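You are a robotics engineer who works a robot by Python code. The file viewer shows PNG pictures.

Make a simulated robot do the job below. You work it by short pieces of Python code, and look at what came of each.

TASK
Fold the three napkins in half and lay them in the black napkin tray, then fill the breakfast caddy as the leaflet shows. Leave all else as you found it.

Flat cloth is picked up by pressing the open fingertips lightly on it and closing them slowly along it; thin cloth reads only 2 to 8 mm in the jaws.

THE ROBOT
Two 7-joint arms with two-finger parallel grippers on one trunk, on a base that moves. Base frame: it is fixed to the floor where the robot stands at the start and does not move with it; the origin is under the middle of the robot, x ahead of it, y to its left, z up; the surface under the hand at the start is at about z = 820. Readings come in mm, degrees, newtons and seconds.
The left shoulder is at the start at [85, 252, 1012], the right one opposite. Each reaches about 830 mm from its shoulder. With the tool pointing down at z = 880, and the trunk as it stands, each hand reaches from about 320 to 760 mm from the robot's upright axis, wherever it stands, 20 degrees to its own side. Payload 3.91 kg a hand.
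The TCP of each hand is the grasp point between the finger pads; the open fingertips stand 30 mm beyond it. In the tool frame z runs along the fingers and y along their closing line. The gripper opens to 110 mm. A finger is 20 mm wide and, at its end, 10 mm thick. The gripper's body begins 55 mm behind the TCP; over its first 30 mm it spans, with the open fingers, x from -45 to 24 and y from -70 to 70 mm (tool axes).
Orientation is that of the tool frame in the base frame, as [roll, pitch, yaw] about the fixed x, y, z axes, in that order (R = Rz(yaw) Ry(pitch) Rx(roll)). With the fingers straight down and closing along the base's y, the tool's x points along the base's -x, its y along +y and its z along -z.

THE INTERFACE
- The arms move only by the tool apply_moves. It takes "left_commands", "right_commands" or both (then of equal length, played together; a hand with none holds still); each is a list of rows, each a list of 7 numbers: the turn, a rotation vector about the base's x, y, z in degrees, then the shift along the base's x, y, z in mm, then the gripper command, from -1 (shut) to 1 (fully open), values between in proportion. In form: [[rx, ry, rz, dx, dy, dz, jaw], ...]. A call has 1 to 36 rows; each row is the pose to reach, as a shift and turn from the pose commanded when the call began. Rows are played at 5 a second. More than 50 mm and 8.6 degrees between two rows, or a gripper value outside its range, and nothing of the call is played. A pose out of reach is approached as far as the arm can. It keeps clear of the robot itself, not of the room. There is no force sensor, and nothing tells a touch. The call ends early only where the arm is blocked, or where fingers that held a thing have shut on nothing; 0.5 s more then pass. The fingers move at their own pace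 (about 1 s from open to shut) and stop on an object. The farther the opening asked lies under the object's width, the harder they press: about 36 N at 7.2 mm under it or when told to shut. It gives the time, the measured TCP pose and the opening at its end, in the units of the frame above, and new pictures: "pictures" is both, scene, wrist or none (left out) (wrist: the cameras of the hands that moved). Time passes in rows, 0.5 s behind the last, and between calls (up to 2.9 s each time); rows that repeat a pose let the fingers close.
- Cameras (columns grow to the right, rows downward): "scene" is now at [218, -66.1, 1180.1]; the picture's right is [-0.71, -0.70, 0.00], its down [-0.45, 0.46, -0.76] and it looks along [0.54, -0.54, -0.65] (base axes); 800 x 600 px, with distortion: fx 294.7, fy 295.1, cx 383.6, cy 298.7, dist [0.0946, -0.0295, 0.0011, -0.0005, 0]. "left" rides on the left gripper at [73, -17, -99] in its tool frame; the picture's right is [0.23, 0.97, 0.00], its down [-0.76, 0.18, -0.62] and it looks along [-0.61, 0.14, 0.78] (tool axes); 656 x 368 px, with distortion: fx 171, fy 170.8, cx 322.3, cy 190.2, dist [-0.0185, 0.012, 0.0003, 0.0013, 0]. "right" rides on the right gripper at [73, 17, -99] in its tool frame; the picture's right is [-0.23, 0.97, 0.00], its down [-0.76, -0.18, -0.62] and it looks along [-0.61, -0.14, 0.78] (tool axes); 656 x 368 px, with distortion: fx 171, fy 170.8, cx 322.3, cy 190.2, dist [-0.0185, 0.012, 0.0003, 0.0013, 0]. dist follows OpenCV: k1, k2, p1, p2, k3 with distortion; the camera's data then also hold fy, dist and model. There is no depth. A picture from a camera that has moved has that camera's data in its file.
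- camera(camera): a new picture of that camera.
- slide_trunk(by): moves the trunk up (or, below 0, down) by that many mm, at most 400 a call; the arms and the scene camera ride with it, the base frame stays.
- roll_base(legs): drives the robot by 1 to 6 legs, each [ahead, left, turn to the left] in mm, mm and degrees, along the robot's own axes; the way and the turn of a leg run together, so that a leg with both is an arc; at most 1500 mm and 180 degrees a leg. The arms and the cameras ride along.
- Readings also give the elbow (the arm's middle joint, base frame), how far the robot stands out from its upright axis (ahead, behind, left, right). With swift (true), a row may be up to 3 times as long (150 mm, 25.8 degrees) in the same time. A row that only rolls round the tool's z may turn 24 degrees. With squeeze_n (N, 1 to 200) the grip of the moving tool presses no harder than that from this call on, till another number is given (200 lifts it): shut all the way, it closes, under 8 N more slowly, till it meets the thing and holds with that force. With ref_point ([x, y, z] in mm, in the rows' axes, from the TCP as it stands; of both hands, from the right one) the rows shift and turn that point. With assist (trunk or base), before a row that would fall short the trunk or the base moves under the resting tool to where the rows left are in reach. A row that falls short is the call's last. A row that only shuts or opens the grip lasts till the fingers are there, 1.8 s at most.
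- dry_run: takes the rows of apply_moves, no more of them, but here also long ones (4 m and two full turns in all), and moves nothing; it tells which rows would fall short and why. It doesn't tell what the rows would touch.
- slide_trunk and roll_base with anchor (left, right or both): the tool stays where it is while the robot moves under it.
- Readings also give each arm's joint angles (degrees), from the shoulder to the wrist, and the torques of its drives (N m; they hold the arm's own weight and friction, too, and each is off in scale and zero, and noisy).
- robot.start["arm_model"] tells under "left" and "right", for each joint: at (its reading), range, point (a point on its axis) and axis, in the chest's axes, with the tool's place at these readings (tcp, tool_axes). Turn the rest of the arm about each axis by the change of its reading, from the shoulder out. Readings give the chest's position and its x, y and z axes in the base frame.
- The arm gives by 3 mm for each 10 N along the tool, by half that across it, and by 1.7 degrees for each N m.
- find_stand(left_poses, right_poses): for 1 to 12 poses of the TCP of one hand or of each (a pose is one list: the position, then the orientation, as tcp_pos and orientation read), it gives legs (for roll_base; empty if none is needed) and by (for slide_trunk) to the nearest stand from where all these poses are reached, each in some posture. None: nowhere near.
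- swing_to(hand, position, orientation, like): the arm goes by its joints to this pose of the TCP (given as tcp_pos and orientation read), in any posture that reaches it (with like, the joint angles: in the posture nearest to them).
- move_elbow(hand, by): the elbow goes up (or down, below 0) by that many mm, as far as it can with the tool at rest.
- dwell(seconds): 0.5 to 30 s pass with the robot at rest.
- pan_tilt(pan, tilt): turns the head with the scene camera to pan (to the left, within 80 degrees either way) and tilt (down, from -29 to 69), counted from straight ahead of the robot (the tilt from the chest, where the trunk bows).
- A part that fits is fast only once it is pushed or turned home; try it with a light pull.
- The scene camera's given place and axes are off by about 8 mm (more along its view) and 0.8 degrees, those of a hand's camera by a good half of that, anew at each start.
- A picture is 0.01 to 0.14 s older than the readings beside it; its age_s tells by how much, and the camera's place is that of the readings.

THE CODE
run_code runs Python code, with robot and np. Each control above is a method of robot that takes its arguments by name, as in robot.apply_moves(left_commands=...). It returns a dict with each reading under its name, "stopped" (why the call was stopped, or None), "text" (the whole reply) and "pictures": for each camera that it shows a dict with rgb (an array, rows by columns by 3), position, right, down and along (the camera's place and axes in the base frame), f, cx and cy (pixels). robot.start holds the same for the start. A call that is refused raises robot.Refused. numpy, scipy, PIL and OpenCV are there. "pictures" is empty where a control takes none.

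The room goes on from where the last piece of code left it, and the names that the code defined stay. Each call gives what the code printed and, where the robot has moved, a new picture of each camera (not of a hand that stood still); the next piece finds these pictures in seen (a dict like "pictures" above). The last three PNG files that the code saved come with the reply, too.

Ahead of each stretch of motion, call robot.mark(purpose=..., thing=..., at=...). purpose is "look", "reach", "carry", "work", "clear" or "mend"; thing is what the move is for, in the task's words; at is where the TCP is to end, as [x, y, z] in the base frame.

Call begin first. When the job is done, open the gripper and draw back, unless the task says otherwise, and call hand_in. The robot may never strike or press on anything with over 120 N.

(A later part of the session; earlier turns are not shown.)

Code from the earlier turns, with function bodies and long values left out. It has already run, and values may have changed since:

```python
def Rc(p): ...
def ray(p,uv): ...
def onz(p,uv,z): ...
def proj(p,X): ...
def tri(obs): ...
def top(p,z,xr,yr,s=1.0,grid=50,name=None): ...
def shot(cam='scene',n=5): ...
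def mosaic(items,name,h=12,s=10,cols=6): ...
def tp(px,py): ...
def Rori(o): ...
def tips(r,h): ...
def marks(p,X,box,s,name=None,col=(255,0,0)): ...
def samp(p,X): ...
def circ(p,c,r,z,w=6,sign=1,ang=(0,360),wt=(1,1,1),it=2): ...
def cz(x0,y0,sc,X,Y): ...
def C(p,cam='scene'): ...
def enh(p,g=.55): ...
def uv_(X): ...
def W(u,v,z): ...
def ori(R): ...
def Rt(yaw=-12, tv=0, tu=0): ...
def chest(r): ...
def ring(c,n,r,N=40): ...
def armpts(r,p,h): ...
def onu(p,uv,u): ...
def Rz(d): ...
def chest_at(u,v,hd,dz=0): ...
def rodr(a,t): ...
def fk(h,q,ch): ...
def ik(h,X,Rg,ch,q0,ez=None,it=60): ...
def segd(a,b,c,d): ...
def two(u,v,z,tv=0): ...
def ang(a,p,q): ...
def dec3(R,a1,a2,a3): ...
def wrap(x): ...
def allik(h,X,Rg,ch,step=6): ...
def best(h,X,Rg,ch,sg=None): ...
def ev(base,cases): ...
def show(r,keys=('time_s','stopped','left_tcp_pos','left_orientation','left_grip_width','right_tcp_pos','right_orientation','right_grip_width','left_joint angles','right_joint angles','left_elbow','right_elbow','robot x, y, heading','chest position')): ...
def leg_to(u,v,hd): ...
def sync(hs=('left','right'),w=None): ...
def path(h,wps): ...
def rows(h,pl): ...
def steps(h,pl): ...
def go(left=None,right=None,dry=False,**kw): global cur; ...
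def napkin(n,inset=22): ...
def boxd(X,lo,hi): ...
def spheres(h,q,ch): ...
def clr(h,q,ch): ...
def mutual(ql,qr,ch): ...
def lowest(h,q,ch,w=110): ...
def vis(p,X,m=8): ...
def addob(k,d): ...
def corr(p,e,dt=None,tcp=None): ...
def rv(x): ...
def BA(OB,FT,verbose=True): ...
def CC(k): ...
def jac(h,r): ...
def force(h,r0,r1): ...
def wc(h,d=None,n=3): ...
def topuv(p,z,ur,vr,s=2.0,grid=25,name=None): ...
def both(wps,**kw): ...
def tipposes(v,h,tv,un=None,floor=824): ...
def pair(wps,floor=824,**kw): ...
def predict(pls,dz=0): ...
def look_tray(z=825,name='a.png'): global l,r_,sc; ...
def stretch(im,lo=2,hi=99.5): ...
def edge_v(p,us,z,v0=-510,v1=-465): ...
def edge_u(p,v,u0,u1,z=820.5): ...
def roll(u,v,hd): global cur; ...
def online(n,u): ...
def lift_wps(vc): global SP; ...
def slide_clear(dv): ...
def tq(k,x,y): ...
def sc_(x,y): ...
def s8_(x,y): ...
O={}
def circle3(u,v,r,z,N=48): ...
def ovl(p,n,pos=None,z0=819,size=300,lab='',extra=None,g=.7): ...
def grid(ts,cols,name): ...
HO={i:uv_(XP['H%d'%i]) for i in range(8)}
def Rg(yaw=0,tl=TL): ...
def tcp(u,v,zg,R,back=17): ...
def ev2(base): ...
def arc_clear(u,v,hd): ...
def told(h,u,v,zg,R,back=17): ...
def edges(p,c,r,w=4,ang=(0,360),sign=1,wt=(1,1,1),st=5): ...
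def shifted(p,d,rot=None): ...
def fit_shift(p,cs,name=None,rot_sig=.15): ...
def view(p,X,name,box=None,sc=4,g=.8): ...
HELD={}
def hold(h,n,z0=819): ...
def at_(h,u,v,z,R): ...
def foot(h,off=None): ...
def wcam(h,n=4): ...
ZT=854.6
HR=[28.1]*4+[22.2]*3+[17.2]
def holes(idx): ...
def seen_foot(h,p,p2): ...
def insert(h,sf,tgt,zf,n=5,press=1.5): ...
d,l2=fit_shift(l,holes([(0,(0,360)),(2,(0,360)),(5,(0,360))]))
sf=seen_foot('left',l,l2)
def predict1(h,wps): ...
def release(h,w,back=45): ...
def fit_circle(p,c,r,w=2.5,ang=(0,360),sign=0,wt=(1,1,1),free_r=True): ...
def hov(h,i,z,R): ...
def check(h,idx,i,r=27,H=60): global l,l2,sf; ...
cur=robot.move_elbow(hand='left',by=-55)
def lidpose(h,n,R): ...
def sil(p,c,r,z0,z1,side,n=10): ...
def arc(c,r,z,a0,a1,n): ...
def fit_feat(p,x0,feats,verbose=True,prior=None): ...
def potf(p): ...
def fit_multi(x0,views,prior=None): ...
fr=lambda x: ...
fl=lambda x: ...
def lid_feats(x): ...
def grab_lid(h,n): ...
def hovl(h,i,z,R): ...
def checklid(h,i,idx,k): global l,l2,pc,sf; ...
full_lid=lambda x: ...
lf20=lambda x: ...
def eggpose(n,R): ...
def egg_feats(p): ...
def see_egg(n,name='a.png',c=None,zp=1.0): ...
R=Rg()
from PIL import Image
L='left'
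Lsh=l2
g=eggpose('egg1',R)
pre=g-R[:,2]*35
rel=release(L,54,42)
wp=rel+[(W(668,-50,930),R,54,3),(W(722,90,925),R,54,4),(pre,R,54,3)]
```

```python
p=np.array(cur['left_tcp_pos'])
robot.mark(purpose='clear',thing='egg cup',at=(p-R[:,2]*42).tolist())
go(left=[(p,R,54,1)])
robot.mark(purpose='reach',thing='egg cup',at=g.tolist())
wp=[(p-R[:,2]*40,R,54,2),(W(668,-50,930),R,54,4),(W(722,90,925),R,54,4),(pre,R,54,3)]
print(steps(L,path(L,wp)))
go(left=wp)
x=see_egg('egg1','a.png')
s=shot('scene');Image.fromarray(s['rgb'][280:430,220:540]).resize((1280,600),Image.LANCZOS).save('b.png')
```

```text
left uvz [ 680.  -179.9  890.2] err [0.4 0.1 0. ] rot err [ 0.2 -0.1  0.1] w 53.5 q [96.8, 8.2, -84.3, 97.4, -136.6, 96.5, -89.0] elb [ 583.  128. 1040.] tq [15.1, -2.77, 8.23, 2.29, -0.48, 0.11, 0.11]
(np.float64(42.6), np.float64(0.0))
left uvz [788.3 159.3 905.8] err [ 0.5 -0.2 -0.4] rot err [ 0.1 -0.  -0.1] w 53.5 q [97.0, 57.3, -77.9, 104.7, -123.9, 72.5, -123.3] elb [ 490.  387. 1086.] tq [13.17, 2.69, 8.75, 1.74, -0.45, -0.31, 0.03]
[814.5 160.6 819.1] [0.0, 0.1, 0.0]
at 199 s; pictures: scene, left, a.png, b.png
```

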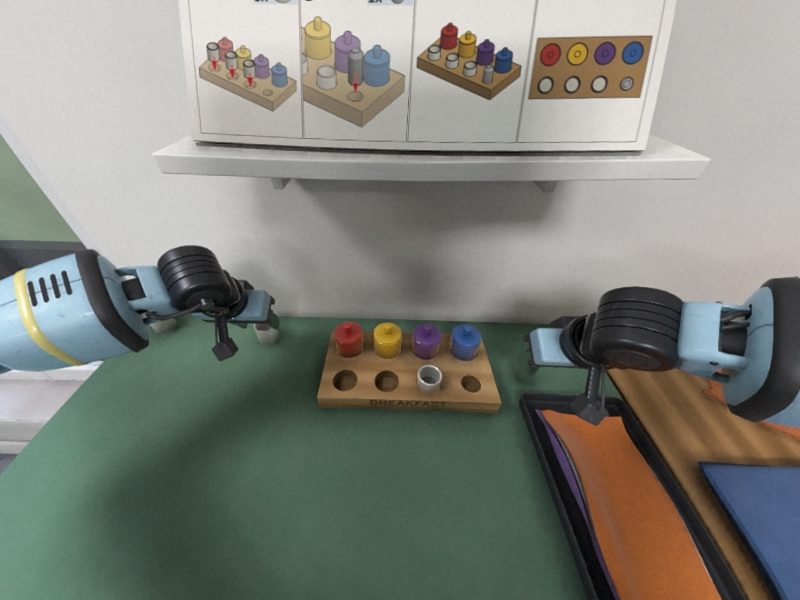

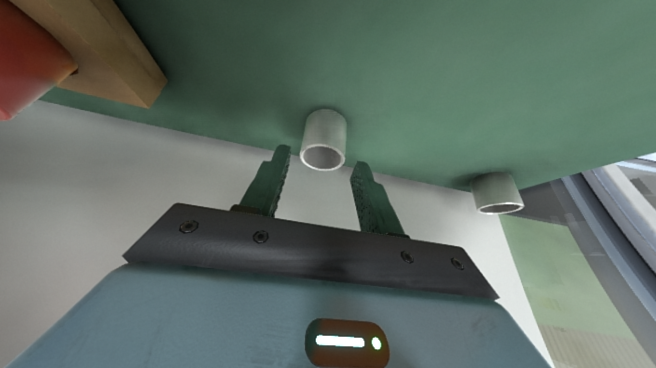

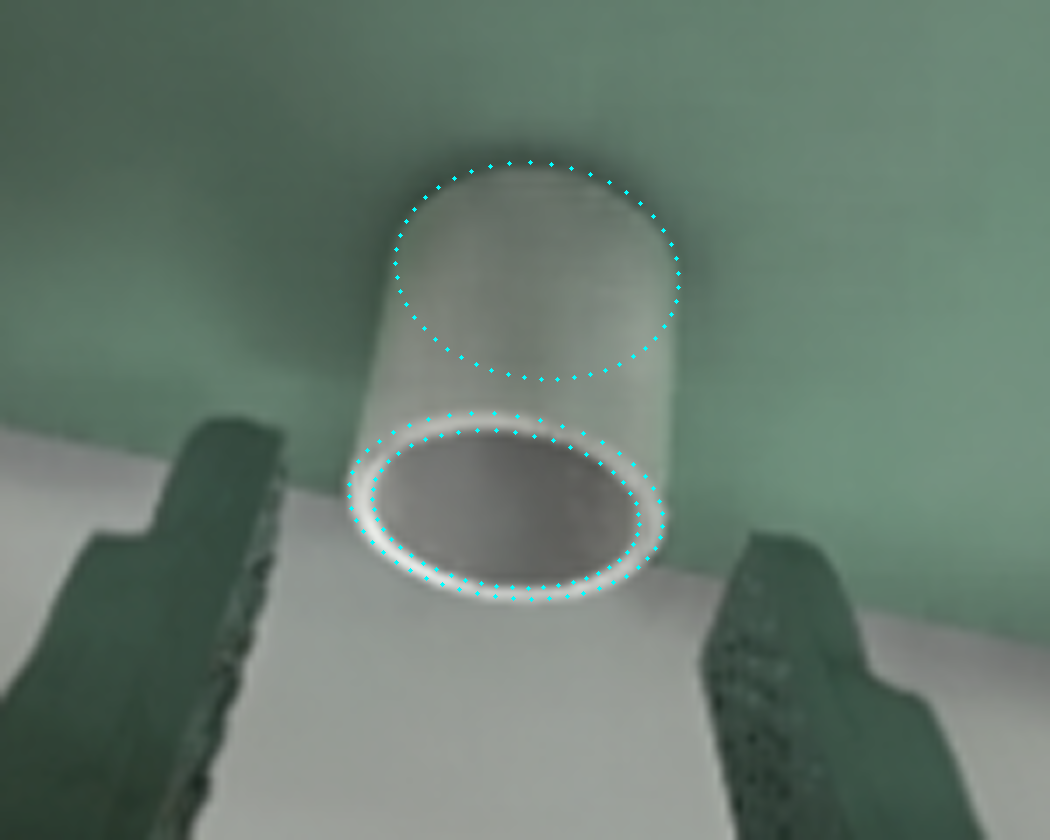

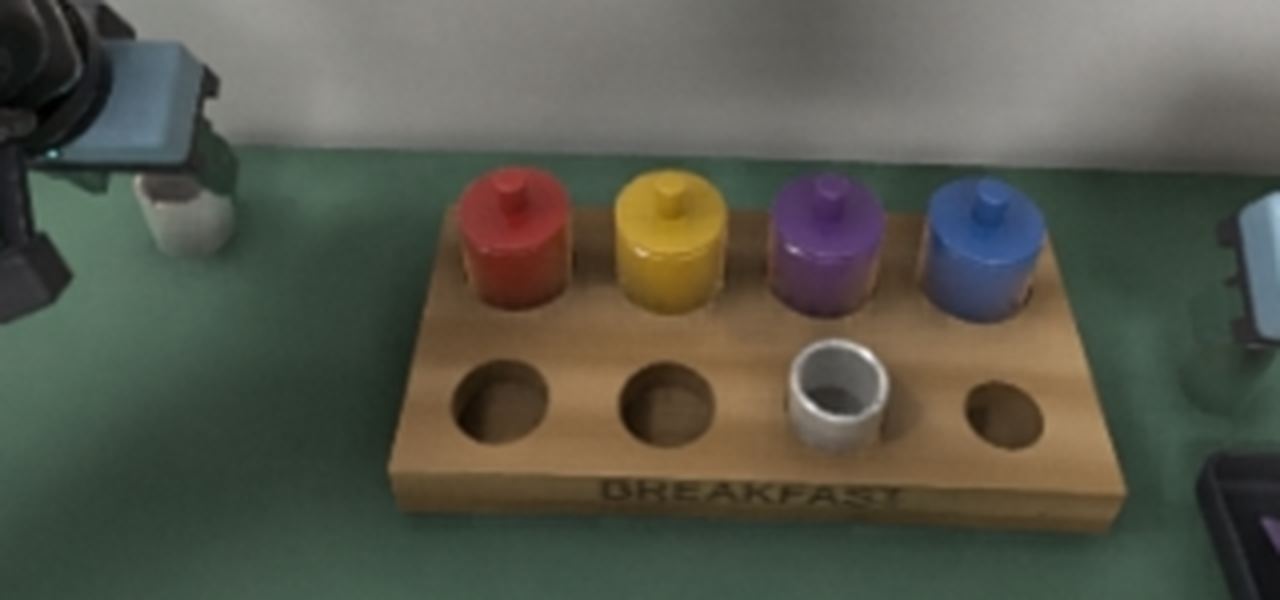

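```python
O['egg1'][:2]=x[:2];g=eggpose('egg1',R)
robot.mark(purpose='reach',thing='egg cup',at=g.tolist())
go(left=[(g,R,54,3)])
go(left=[(None,None,0,1)],squeeze_n=20)
x=see_egg('egg1','a.png')
O['egg1'][:2]=x[:2];hold('left','egg1',819.4);print(HELD['left'])
wp=[(at_(L,800,155,838,R),R,None,2),(at_(L,750,100,866,R),R,None,2),(at_(L,698,25,872,R),R,None,3),(hov(L,5,866,R)+W(0,22,0),R,None,3),(hov(L,5,861,R),R,None,2)]
predict1(L,wp);
```

```text
left uvz [805.7 160.2 875.4] err [ 0.8 -0.1  0.1] rot err [ 0.2 -0.  -0. ] w 53.5 q [94.7, 54.7, -78.8, 99.1, -125.9, 68.6, -124.7] elb [ 498.  376. 1073.] tq [13.17, 2.97, 8.38, 1.9, -0.37, -0.33, 0.11]
left uvz [805.3 160.1 875.5] err [ 0.4 -0.1  0.2] rot err [ 0.2 -0.1 -0. ] w 41.2 q [94.7, 54.8, -78.8, 99.2, -125.9, 68.6, -124.6] elb [ 498.  376. 1073.] tq [13.83, 2.39, 8.63, 1.72, -0.27, -0.16, 0.04]
[815.3 161.  819.3] [-0.0, -0.1, 0.1]
('egg1', array([16.69066522,  0.40041976, 52.07868958]))
[64, 74, 96, 84, 86, 92, 97, 100, 104, 104, 105, 106] mutual 106 (np.float64(44.3), np.float64(0.0))
at 201 s; pictures: scene, left, a.png
```

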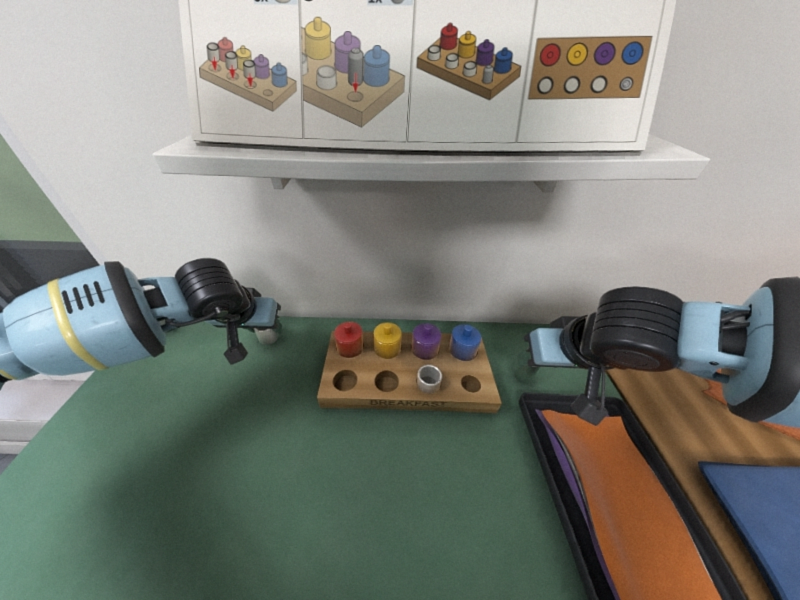

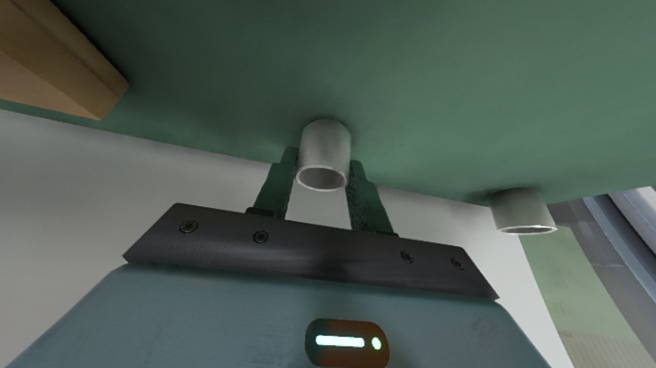

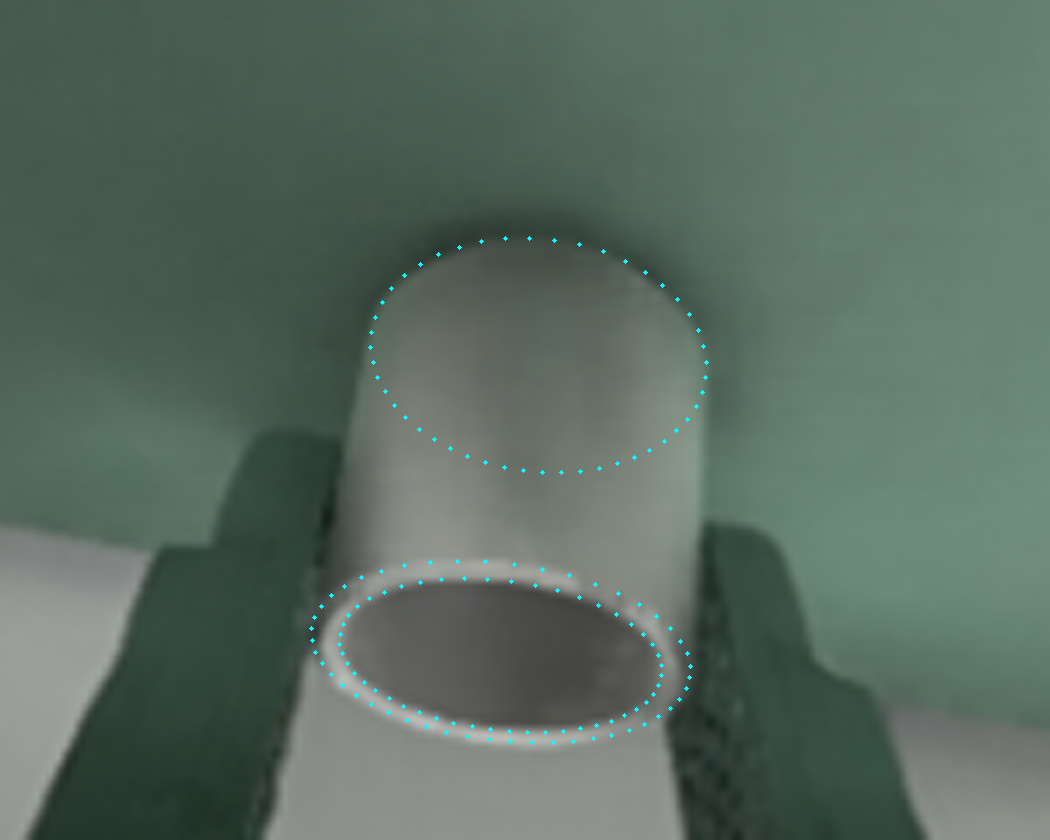

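```python
robot.mark(purpose='carry',thing='egg cup',at=hov(L,5,834.5,R).tolist())
go(left=wp)
check(L,[(5,(110,250)),(4,(0,360)),(7,(0,360)),(0,(140,220))],5,r=21,H=44)
print(foot(L).round(1))
```

```text
left uvz [ 677.6 -104.9  917.8] err [-0.2 -0.9 -0.1] rot err [ 0.2 -0.3  0. ] w 41.2 q [99.4, 21.1, -82.9, 111.1, -132.4, 98.0, -89.0] elb [ 584.  202. 1058.] tq [14.56, -0.62, 8.58, 1.91, -0.52, -0.1, 0.05]
shift [-1.4 -1.2 -0.2] rot [0.03 0.15 0.06] n [28, 72, 72, 16] med 0.18
seen foot [ 686.  -105.   861.2] off hole [-0.4 -0.7]
[ 687.7 -104.   861.7]
at 204 s; pictures: scene, left, a.png
```

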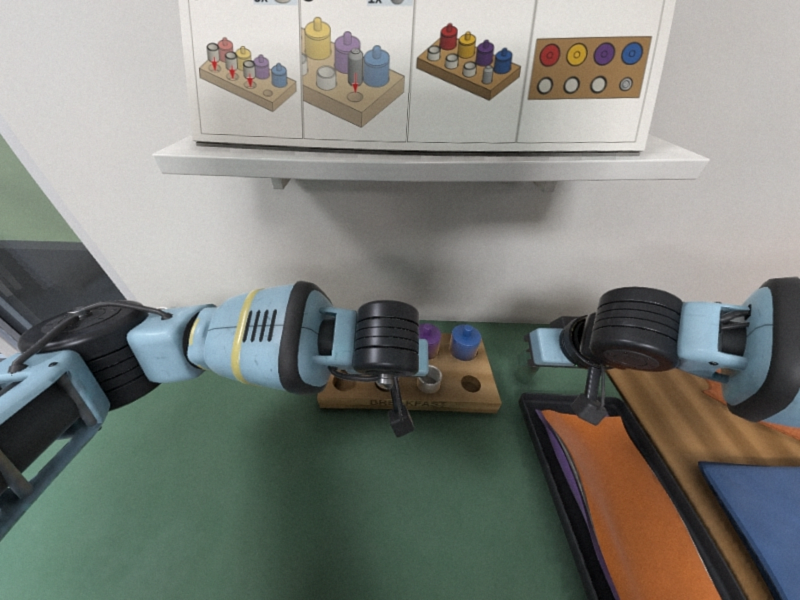

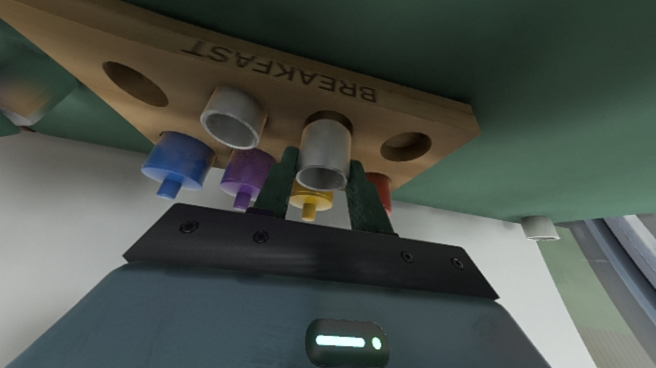

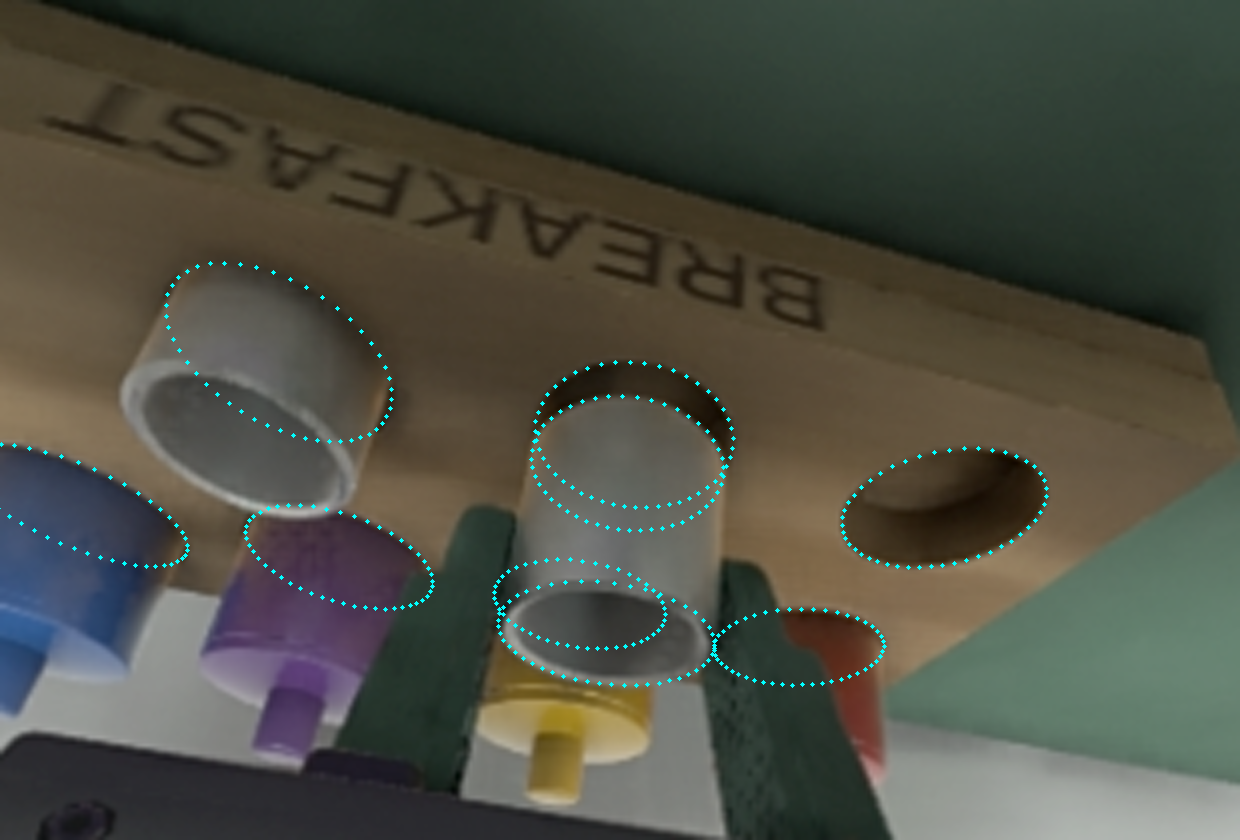

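```python
z=insert(L,sf,HO[5]-np.array([.4,0,0]),834.5)
check(L,[(4,(0,360)),(7,(0,360))],5,r=21,H=44)
def qpath(h,wps):
    pl=path(h,wps);ch=chest(cur);q=np.array(cur[h+'_joint angles'])
    for p,R_,w in pl:
        S=allik(h,p,R_,ch,step=3)
        if not S: print(uv_(p).round(),None);continue
        q=min(S,key=lambda x:np.sum((x[0]-q)**2))[0];c=clr(h,q,ch);print(uv_(p).round(),q.round(),min(c,key=c.get),min(c.values()))
p=np.array(cur['left_tcp_pos'])
for yaw in (0,12,20):
    R3=Rg(yaw);g=eggpose('egg3',R3);pre=g-R3[:,2]*35
    wp=[(p-R[:,2]*40,R,54,2),(W(675,0,930),R,54,3),(W(750,170,925),Rg(yaw*.4),54,5),(pre,R3,54,6),(g,R3,54,2)]
    print(yaw);qpath(L,wp)
print([ (j['range']) for j in robot.start['arm_model']['left']['joints']] if 'joints' in robot.start['arm_model']['left'] else robot.start['arm_model']['left'])
```

```text
left uvz [ 678.3 -104.9  890.9] err [ 0.7 -0.7  1.3] rot err [ 0.1 -0.2 -0. ] w 41.2 q [97.3, 21.2, -85.1, 109.8, -135.3, 95.4, -88.6] elb [ 580.  203. 1046.] tq [14.01, -2.01, 7.33, 1.75, -0.32, -0.21, 0.1]
foot z 834.3 force [-0.3  2.7  2.8]
shift [-1.6 -1.1 -0.4] rot [-0.    0.13  0.02] n [72, 72] med 0.18
seen foot [ 686.5 -105.1  834.2] off hole [ 0.1 -0.8]
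0
[ 665. -105.  914.] [  99.   21.  -84.  113. -133.   98.  -87.] shelf 102
[ 660. -105.  926.] [ 100.   21.  -83.  114. -131.  100.  -86.] shelf 94
[662. -85. 928.] [ 100.   24.  -82.  117. -131.  100.  -87.] shelf 93
[668. -43. 930.] [  98.   32.  -80.  121. -131.   99.  -91.] shelf 94
[675.  -0. 930.] [  99.   40.  -80.  124. -130.   95.  -94.] shelf 92
[685.  34. 930.] [ 100.   46.  -81.  125. -128.   91.  -97.] shelf 94
[701.  68. 929.] [ 101.   51.  -82.  123. -127.   86. -102.] shelf 90
[718. 101. 928.] [ 101.   56.  -82.  121. -126.   82. -108.] shelf 84
[735. 135. 926.] [ 102.   60.  -82.  118. -124.   77. -113.] shelf 82
[750. 170. 925.] [ 102.   64.  -83.  114. -122.   73. -119.] shelf 92
[762. 212. 923.] [ 102.   68.  -82.  110. -119.   69. -126.] wall 102
[774. 260. 921.] [ 100.   71.  -80.  105. -116.   65. -135.] wall 90
[785. 310. 919.] [  97.   74.  -77.   98. -112.   62. -144.] wall 79
[796. 354. 916.] [  96.   75.  -76.   91. -108.   59. -153.] wall 69
[806. 385. 911.] [  98.   74.  -78.   85. -104.   57. -160.] wall 59
[815. 396. 906.] [  96.   73.  -76.   80. -103.   57. -164.] wall 49
[824. 396. 894.] [  95.   71.  -76.   77. -103.   55. -165.] wall 41
[831. 396. 875.] [  93.   68.  -76.   74. -103.   54. -166.] wall 33
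12
[ 665. -105.  914.] [  99.   21.  -84.  113. -133.   98.  -87.] shelf 102
[ 660. -105.  926.] [ 100.   21.  -83.  114. -131.  100.  -86.] shelf 94
[662. -85. 928.] [ 100.   24.  -82.  117. -131.  100.  -87.] shelf 93
[668. -43. 930.] [  98.   32.  -80.  121. -131.   99.  -91.] shelf 94
[675.  -0. 930.] [  99.   40.  -80.  124. -130.   95.  -94.] shelf 92
[685.  34. 930.] [ 100.   46.  -81.  124. -128.   91.  -96.] shelf 94
[701.  68. 929.] [ 101.   51.  -82.  123. -127.   87. -100.] shelf 90
[718. 101. 928.] [ 102.   55.  -82.  121. -126.   83. -104.] shelf 84
[735. 135. 926.] [ 102.   59.  -83.  118. -125.   79. -109.] shelf 82
[750. 170. 925.] [ 103.   63.  -84.  114. -123.   75. -114.] shelf 89
[762. 211. 923.] [ 103.   66.  -84.  110. -121.   72. -119.] wall 97
[774. 257. 921.] [ 102.   70.  -83.  106. -119.   68. -125.] wall 84
[786. 305. 919.] [ 101.   72.  -82.  100. -116.   65. -132.] wall 72
[796. 347. 916.] [ 100.   73.  -81.   93. -113.   62. -139.] wall 60
[806. 378. 911.] [ 102.   73.  -83.   87. -110.   59. -143.] wall 49
[816. 391. 906.] [  99.   72.  -81.   83. -110.   59. -145.] wall 39
[824. 393. 894.] [  98.   70.  -80.   80. -110.   58. -146.] wall 30
[832. 394. 875.] [  95.   68.  -79.   76. -110.   56. -147.] wall 23
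20
[ 665. -105.  914.] [  99.   21.  -84.  113. -133.   98.  -87.] shelf 102
[ 660. -105.  926.] [ 100.   21.  -83.  114. -131.  100.  -86.] shelf 94
[662. -85. 928.] [ 100.   24.  -82.  117. -131.  100.  -87.] shelf 93
[668. -43. 930.] [  98.   32.  -80.  121. -131.   99.  -91.] shelf 94
[675.  -0. 930.] [  99.   40.  -80.  124. -130.   95.  -94.] shelf 92
[685.  34. 930.] [ 100.   46.  -81.  124. -129.   91.  -96.] shelf 93
[701.  68. 929.] [ 101.   51.  -82.  123. -127.   88.  -99.] shelf 90
[718. 101. 928.] [ 102.   55.  -83.  121. -126.   84. -102.] shelf 84
[735. 135. 926.] [ 103.   59.  -83.  117. -125.   80. -106.] shelf 81
[750. 170. 925.] [ 103.   62.  -84.  114. -124.   77. -110.] shelf 87
[763. 210. 923.] [ 104.   65.  -85.  110. -122.   74. -114.] wall 93
[775. 256. 921.] [ 104.   69.  -85.  106. -120.   70. -119.] wall 79
[786. 302. 919.] [ 103.   71.  -84.  100. -118.   67. -125.] wall 66
[797. 343. 916.] [ 103.   72.  -84.   94. -116.   64. -130.] wall 54
[807. 373. 911.] [ 104.   72.  -87.   88. -114.   62. -133.] wall 42
[817. 388. 906.] [ 102.   70.  -84.   84. -114.   62. -134.] wall 31
[825. 392. 894.] [ 100.   69.  -82.   80. -114.   60. -135.] wall 22
[832. 393. 875.] [  97.   67.  -81.   77. -114.   58. -136.] wall 15
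{'at': [148.93, 14.8, -89.91, 87.8, -67.34, 96.95, -105.64], 'range': [[-66.0, 170.0], [-23.0, 147.0], [-147.0, 147.0], [2.0, 144.0], [-164.0, 164.0], [-115.0, 115.0], [-172.0, 172.0]], 'point': [[20.0, 182.0, 0.0], [20.0, 252.0, 0.0], [69.8, 277.5, 82.7], [190.0, 308.0, 282.2], [219.5, 222.8, 331.4], [250.8, 23.0, 383.9], [282.6, 23.1, 339.0]], 'axis': [[0.0, -1.0, 0.0], [-0.8565, 0.0, 0.5162], [-0.499, -0.2554, -0.8281], [0.8567, -0.0014, -0.5158], [-0.1496, 0.9563, -0.2512], [0.7856, 0.2692, 0.5571], [-0.5779, -0.0026, 0.8161]], 'slides': [False, False, False, False, False, False, False], 'tcp': [360.6, 23.5, 228.8], 'tool_axes': [[-0.8161, 0.0005, -0.5779], [-0.0011, 1.0, 0.0024], [0.5779, 0.0026, -0.8161]]}
at 205 s; pictures: scene, left, a.png
```

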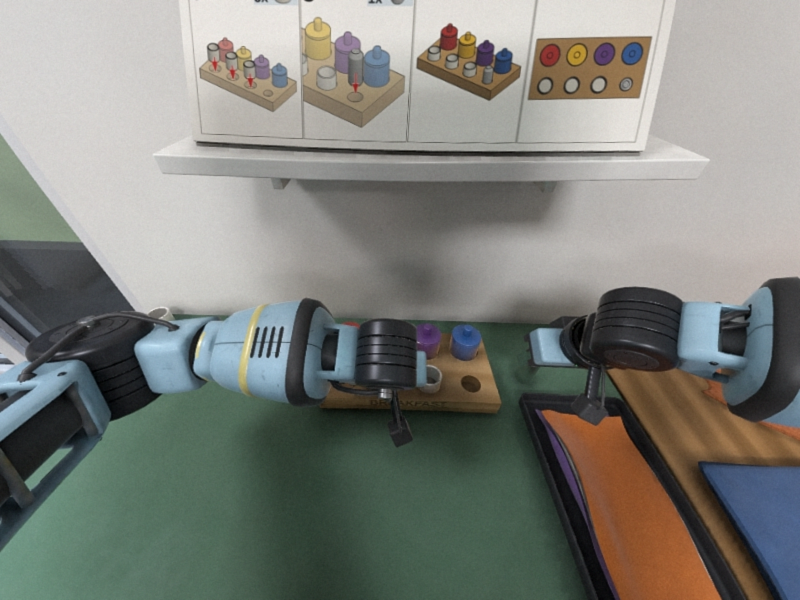

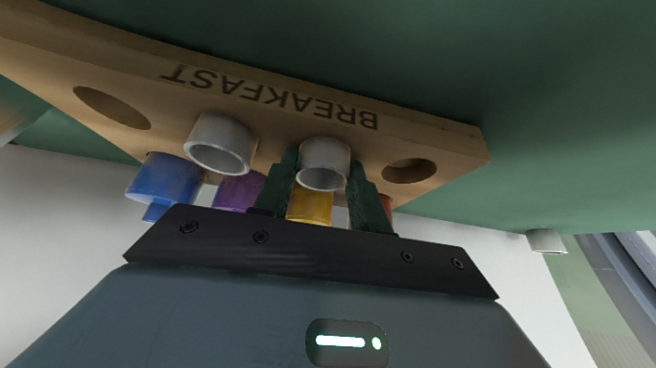

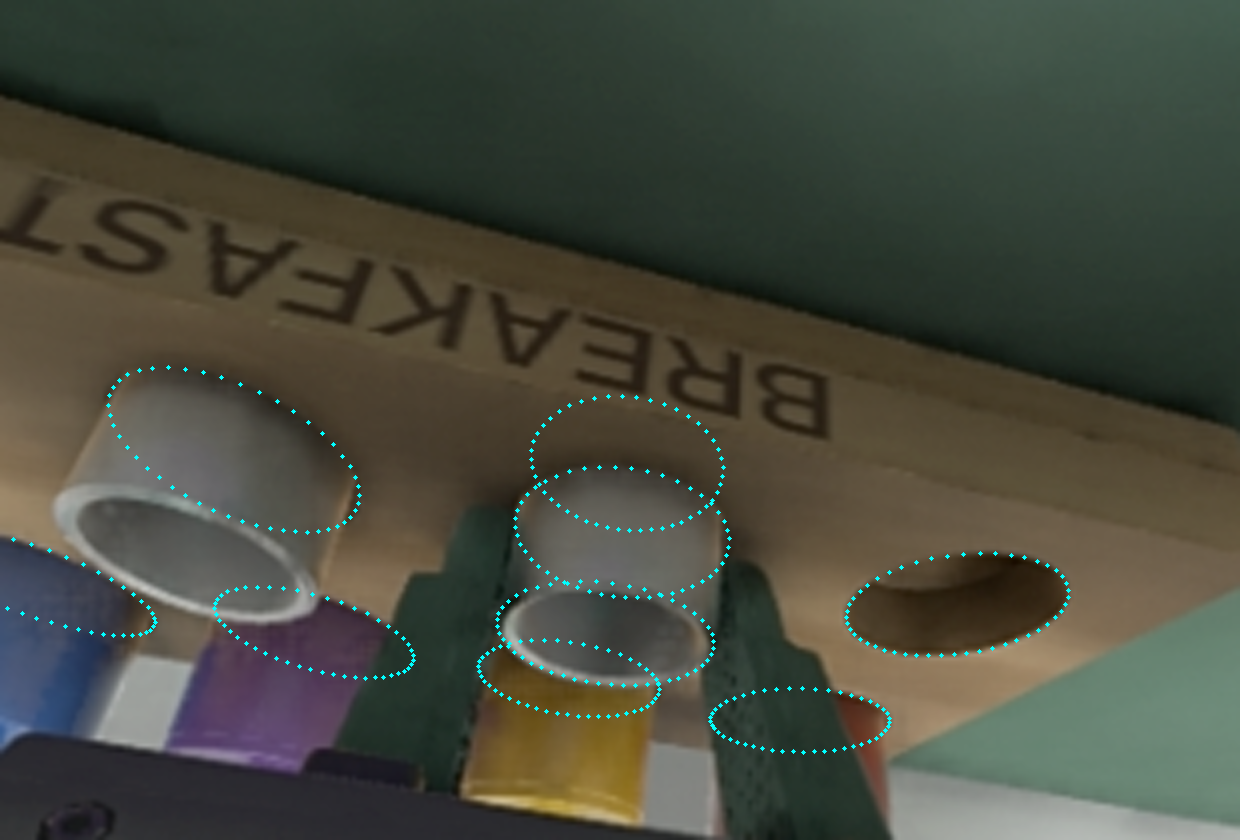

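```python
R3=Rg(10);g=eggpose('egg3',R3);pre=g-R3[:,2]*35
robot.mark(purpose='clear',thing='egg cup',at=(p-R[:,2]*42).tolist())
go(left=[(p,R,54,1)])
robot.mark(purpose='reach',thing='egg cup',at=g.tolist())
wp=[(p-R[:,2]*40,R,54,2),(W(675,0,930),R,54,3),(W(750,170,925),Rg(4),54,5),(pre,R3,54,7)]
st=steps(L,path(L,wp));print(st);assert st[0]<49.5
go(left=wp)
x=see_egg('egg3','a.png')
s=shot('scene');Image.fromarray(s['rgb'][280:430,220:540]).resize((1280,600),Image.LANCZOS).save('b.png')
```

```text
left uvz [ 678.1 -104.9  890.6] err [-0.2 -0.  -0.3] rot err [ 0.2 -0.3  0. ] w 54.0 q [97.3, 21.2, -85.2, 109.8, -135.3, 95.4, -88.6] elb [ 580.  203. 1046.] tq [15.17, -1.11, 8.47, 2.48, -0.37, 0.03, 0.01]
(np.float64(43.2), np.float64(0.9))
left uvz [815.1 391.8 906.5] err [-0.2 -0.1  0.3] rot err [0.1 0.1 0. ] w 54.0 q [93.4, 71.5, -72.7, 82.7, -110.5, 60.6, -148.9] elb [ 426.  436. 1104.] tq [11.89, 5.21, 9.15, 1.16, -0.18, -0.33, 0.14]
[841.8 396.2 819. ] [-0.0, 0.1, 0.0]
at 210 s; pictures: scene, left, a.png, b.png
```

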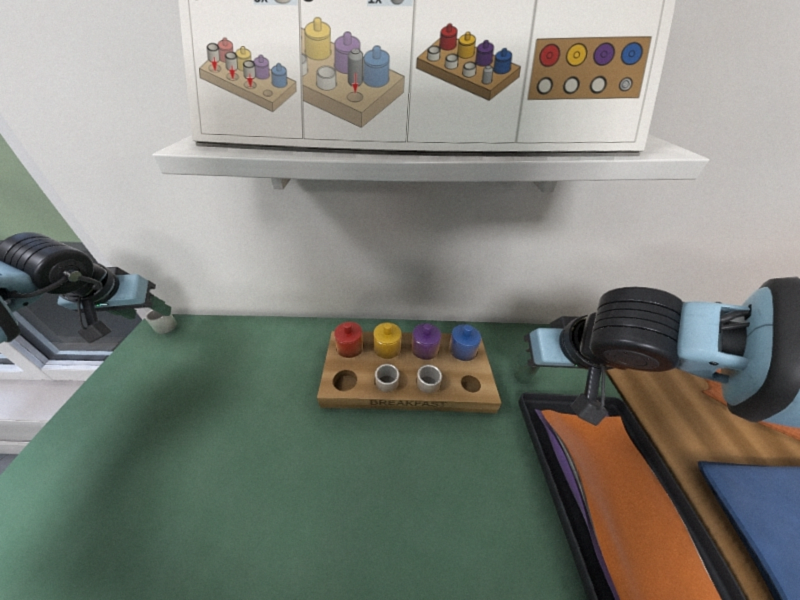

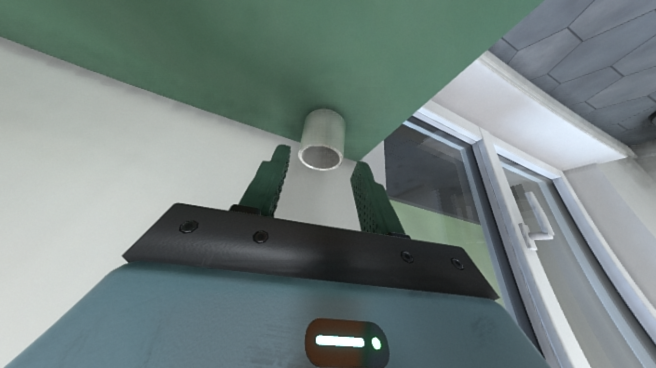

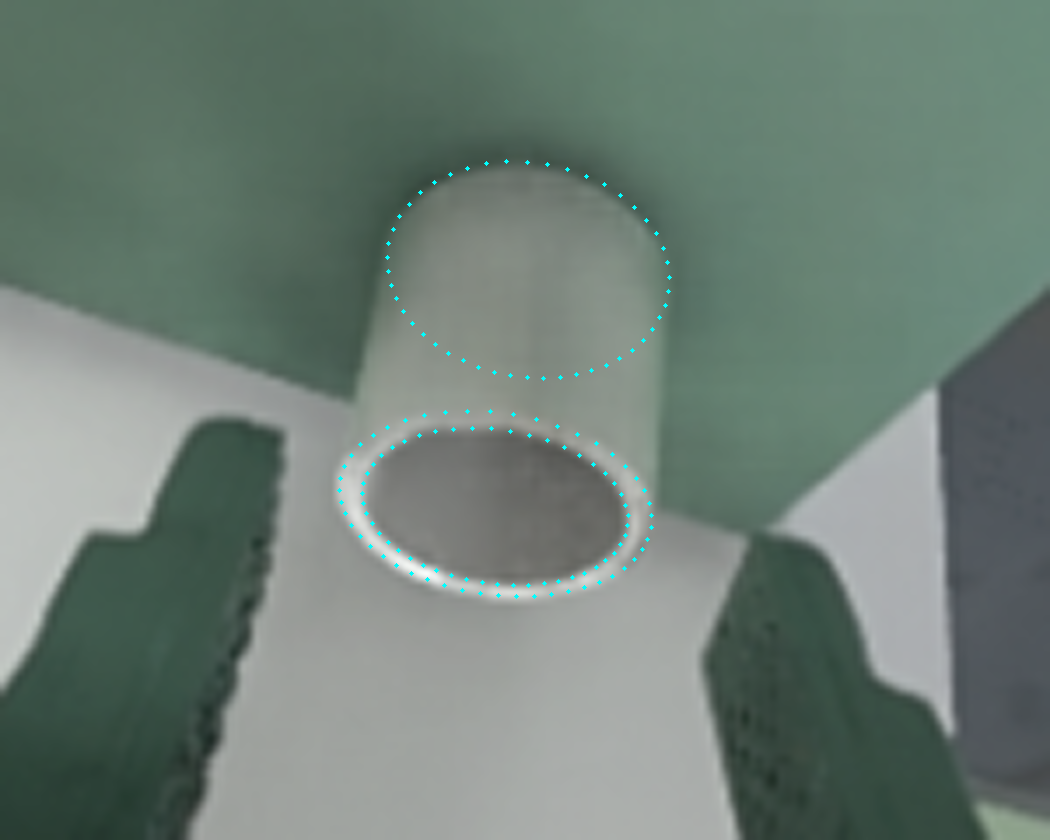

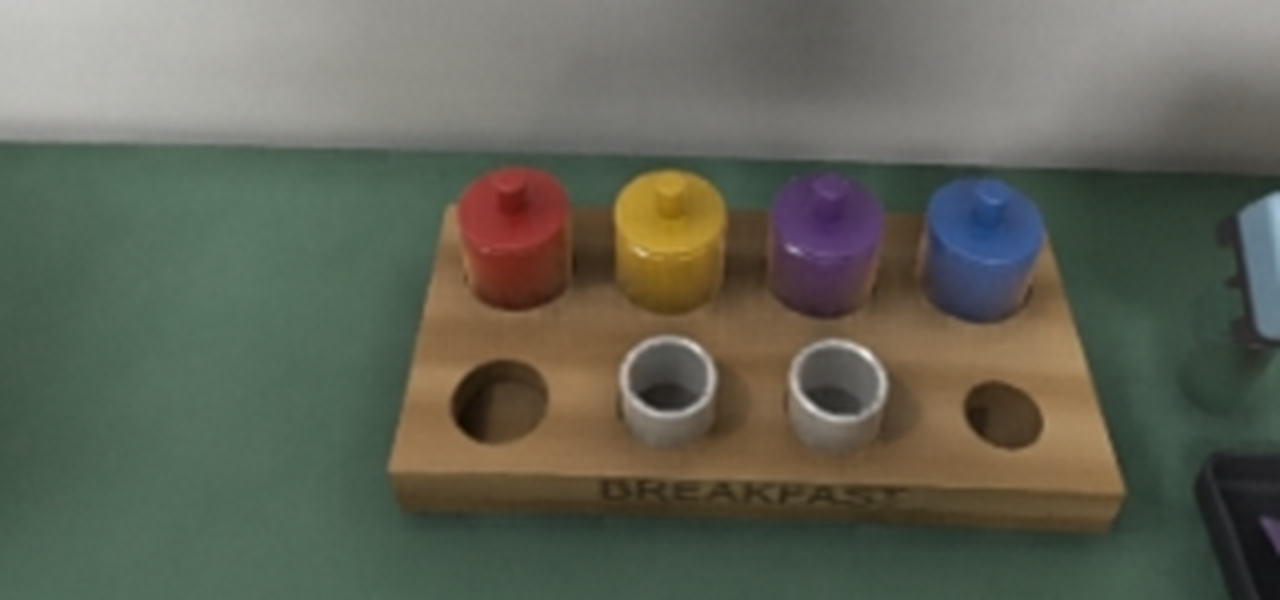

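```python
O['egg3'][:2]=x[:2];g=eggpose('egg3',R3)
robot.mark(purpose='reach',thing='egg cup',at=g.tolist())
go(left=[(g,R3,54,3)])
go(left=[(None,None,0,1)],squeeze_n=20)
x=see_egg('egg3','a.png')
O['egg3'][:2]=x[:2];hold('left','egg3',819.3);print(HELD['left'])
wp=[(at_(L,828,385,840,R3),R3,None,2),(at_(L,775,225,868,Rg(5)),Rg(5),None,5),(at_(L,700,45,872,R),R,None,5),(hov(L,4,864,R)+W(0,10,0),R,None,2),(hov(L,4,861,R),R,None,2)]
qpath(L,wp);print(steps(L,path(L,wp)))
```

```text
left uvz [833.  394.1 875.3] err [ 0.6 -0.2  0. ] rot err [ 0.   0.1 -0. ] w 54.0 q [93.7, 67.5, -76.7, 75.7, -109.8, 55.9, -150.7] elb [ 445.  424. 1095.] tq [12.68, 4.84, 8.67, 0.54, -0.2, -0.36, 0.02]
left uvz [832.  394.  875.1] err [-0.4 -0.3 -0.2] rot err [0.1 0.1 0. ] w 41.2 q [93.6, 67.6, -76.6, 75.9, -109.8, 55.9, -150.6] elb [ 444.  425. 1095.] tq [12.48, 5.1, 8.37, 1.26, -0.08, -0.34, 0.04]
[842.1 396.4 819.3] [-0.0, 0.0, 0.1]
('egg3', array([16.07264119,  0.28826004, 52.02696856]))
[826. 391. 887.] [  97.   69.  -80.   79. -109.   56. -149.] wall 30
[818. 383. 896.] [  99.   71.  -82.   83. -110.   57. -146.] wall 38
[809. 366. 903.] [ 102.   72.  -85.   87. -110.   58. -143.] wall 48
[799. 336. 910.] [ 101.   72.  -83.   93. -113.   61. -139.] wall 59
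[788. 300. 917.] [ 101.   72.  -82.   99. -116.   64. -133.] wall 70
[777. 260. 921.] [ 101.   70.  -82.  105. -118.   67. -127.] wall 83
[765. 224. 924.] [ 101.   68.  -81.  109. -120.   71. -122.] wall 96
[750. 189. 925.] [ 100.   65.  -81.  114. -122.   74. -117.] shelf 97
[733. 152. 926.] [ 100.   62.  -81.  118. -124.   78. -112.] shelf 86
[716. 115. 927.] [ 100.   58.  -81.  121. -126.   82. -107.] shelf 86
[701.  79. 928.] [ 100.   53.  -81.  124. -127.   86. -102.] shelf 91
[690.  44. 928.] [  99.   48.  -80.  124. -129.   90.  -99.] shelf 96
[681.   7. 925.] [  98.   41.  -80.  123. -130.   93.  -95.] shelf 95
[677. -18. 921.] [  99.   37.  -82.  122. -131.   94.  -92.] shelf 95
[677. -25. 919.] [  99.   35.  -83.  121. -131.   94.  -92.] shelf 96
[677. -28. 918.] [  99.   35.  -83.  121. -131.   94.  -91.] shelf 96
(np.float64(41.2), np.float64(1.0))
at 212 s; pictures: scene, left, a.png
```

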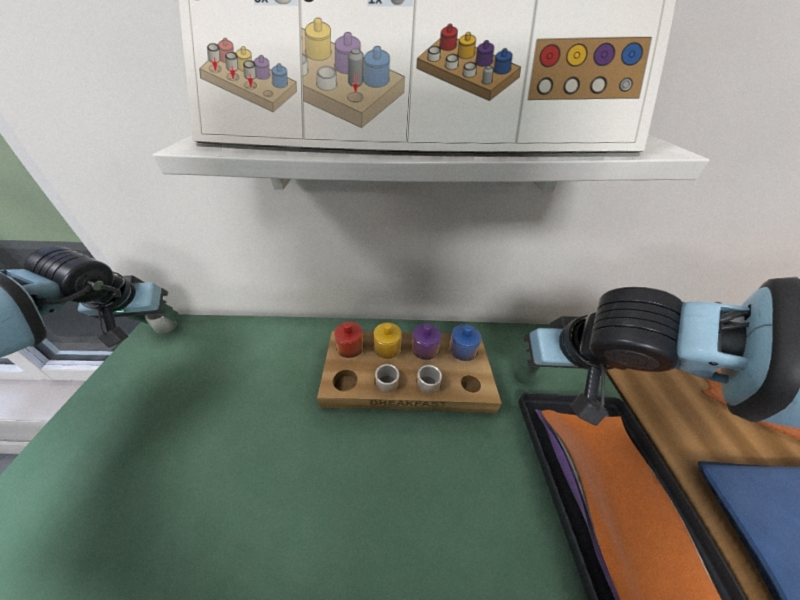

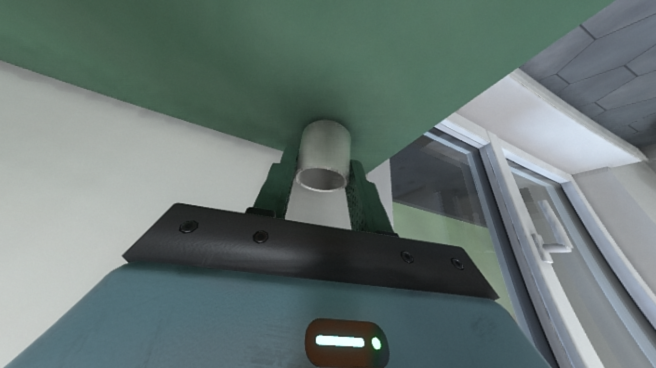

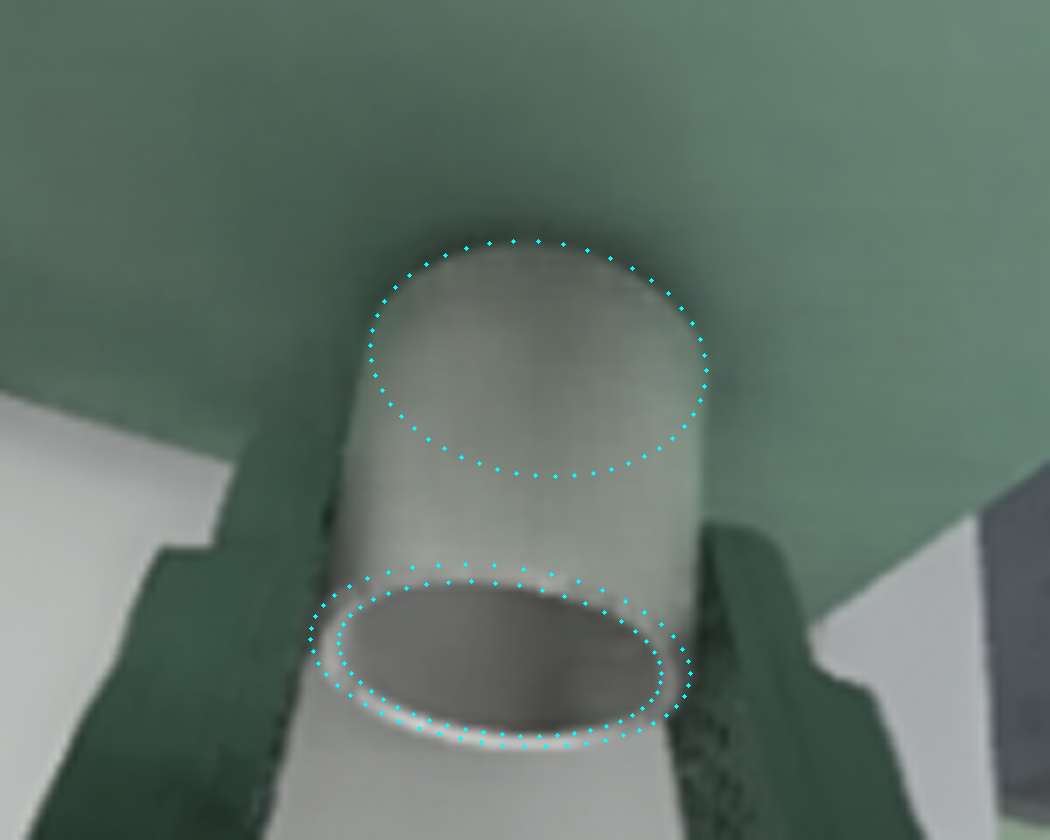

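```python
robot.mark(purpose='carry',thing='egg cup',at=hov(L,4,834.5,R).tolist())
go(left=wp)
check(L,[(4,(110,250)),(7,(0,360))],4,r=21,H=44)
print(foot(L).round(1))
```

```text
left uvz [676.8 -28.1 917.7] err [-0.1 -0.2  0.1] rot err [-0.  -0.1 -0. ] w 41.2 q [97.7, 34.6, -80.8, 120.7, -131.9, 95.9, -92.5] elb [ 561.  278. 1058.] tq [13.74, 0.26, 8.2, 1.87, -0.49, -0.12, -0.02]
shift [-1.5 -1.  -0.3] rot [ 0.    0.01 -0.  ] n [28, 31] med 0.09
seen foot [685.9 -28.5 861.7] off hole [-0.2 -0.2]
[687.4 -27.5 861.9]
at 215 s; pictures: scene, left, a.png
```

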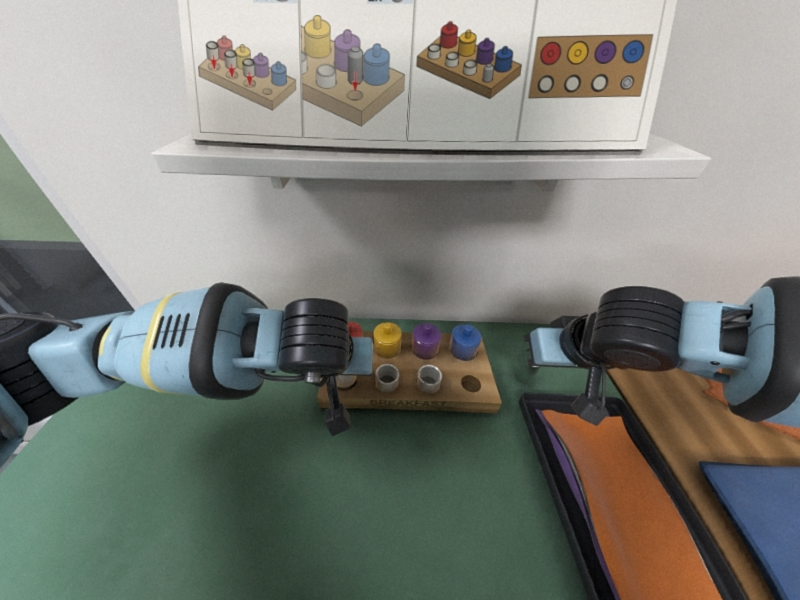

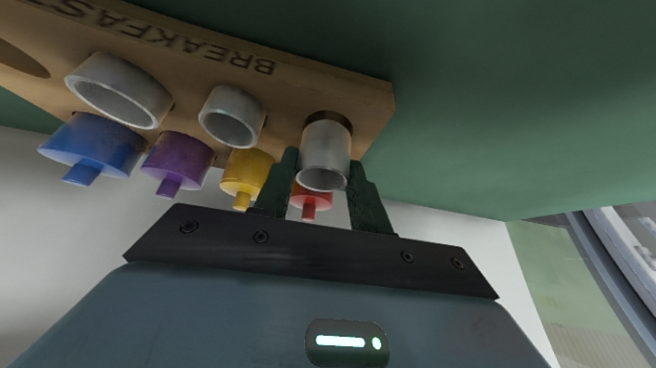

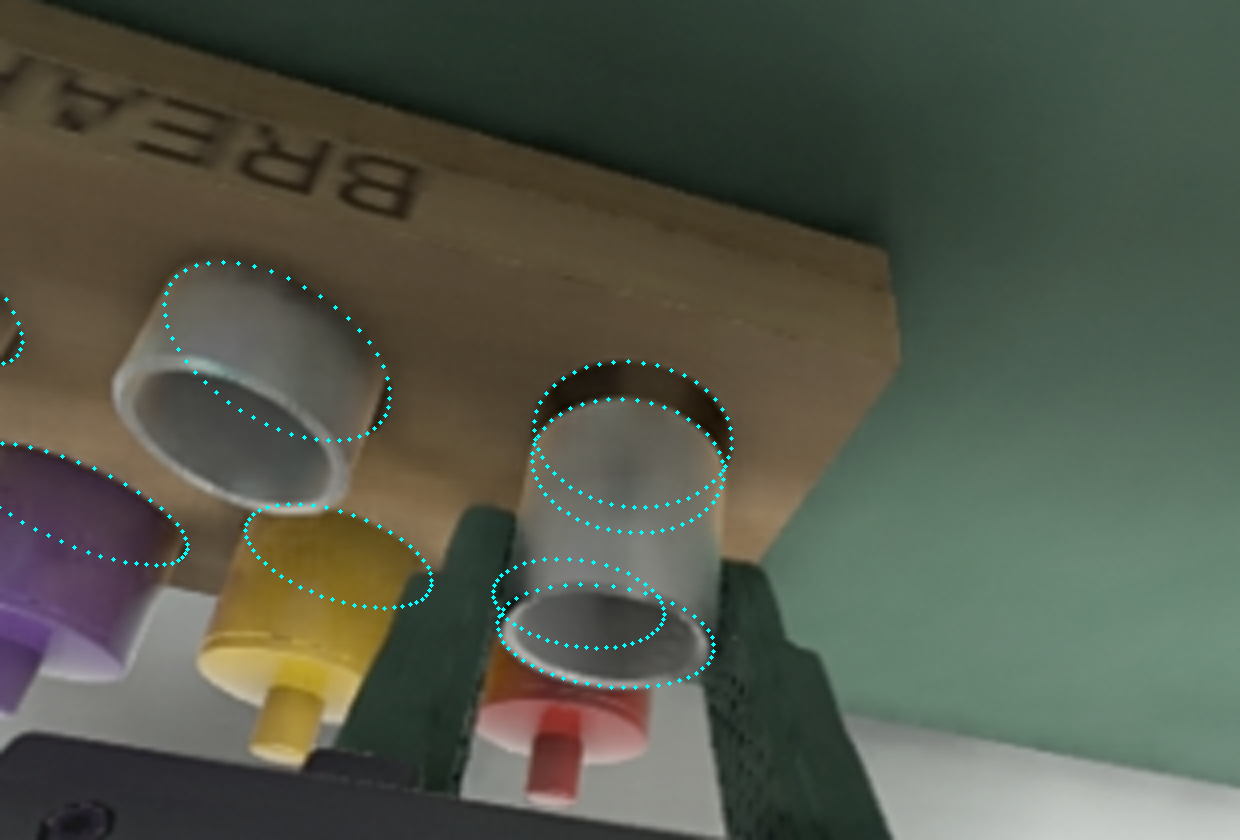

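```python
z=insert(L,sf,HO[4]-np.array([.3,-.2,0]),834.5)
Image.fromarray(shot('left')['rgb']).resize((1312,736)).save('c.png')
rp=wcam('right',8)
d,rp2=fit_shift(rp,holes([(7,(0,360))]))
c=O['shk']
view(rp,np.vstack([circle3(*c[:2],r,z) for r,z in((16,820),(16,873),(9,881))]+[circle3(*HO[7][:2],HR[7],ZT)]),'a.png',box=(280,20,530,200),sc=5)
view(Lsh,np.vstack([circle3(*c[:2],r,z) for r,z in((16,820),(16,873),(9,881))]+[circle3(*HO[7][:2],HR[7],ZT)]),'b.png',box=(60,50,280,170),sc=6)
```

```text
left uvz [676.9 -27.9 890.6] err [ 0.2 -0.2  1.6] rot err [-0.  -0.2 -0. ] w 41.2 q [95.2, 34.7, -82.9, 119.5, -135.5, 93.3, -92.2] elb [ 556.  279. 1046.] tq [11.73, -0.57, 6.92, 1.56, -0.25, -0.23, 0.01]
foot z 834.6 force [-0.5  2.1  4.9]
shift [ 0.   0.3 -2.1] rot [-0.01 -0.01  0.  ] n [72] med 0.06
at 217 s; pictures: scene, left, c.png, a.png, b.png
```

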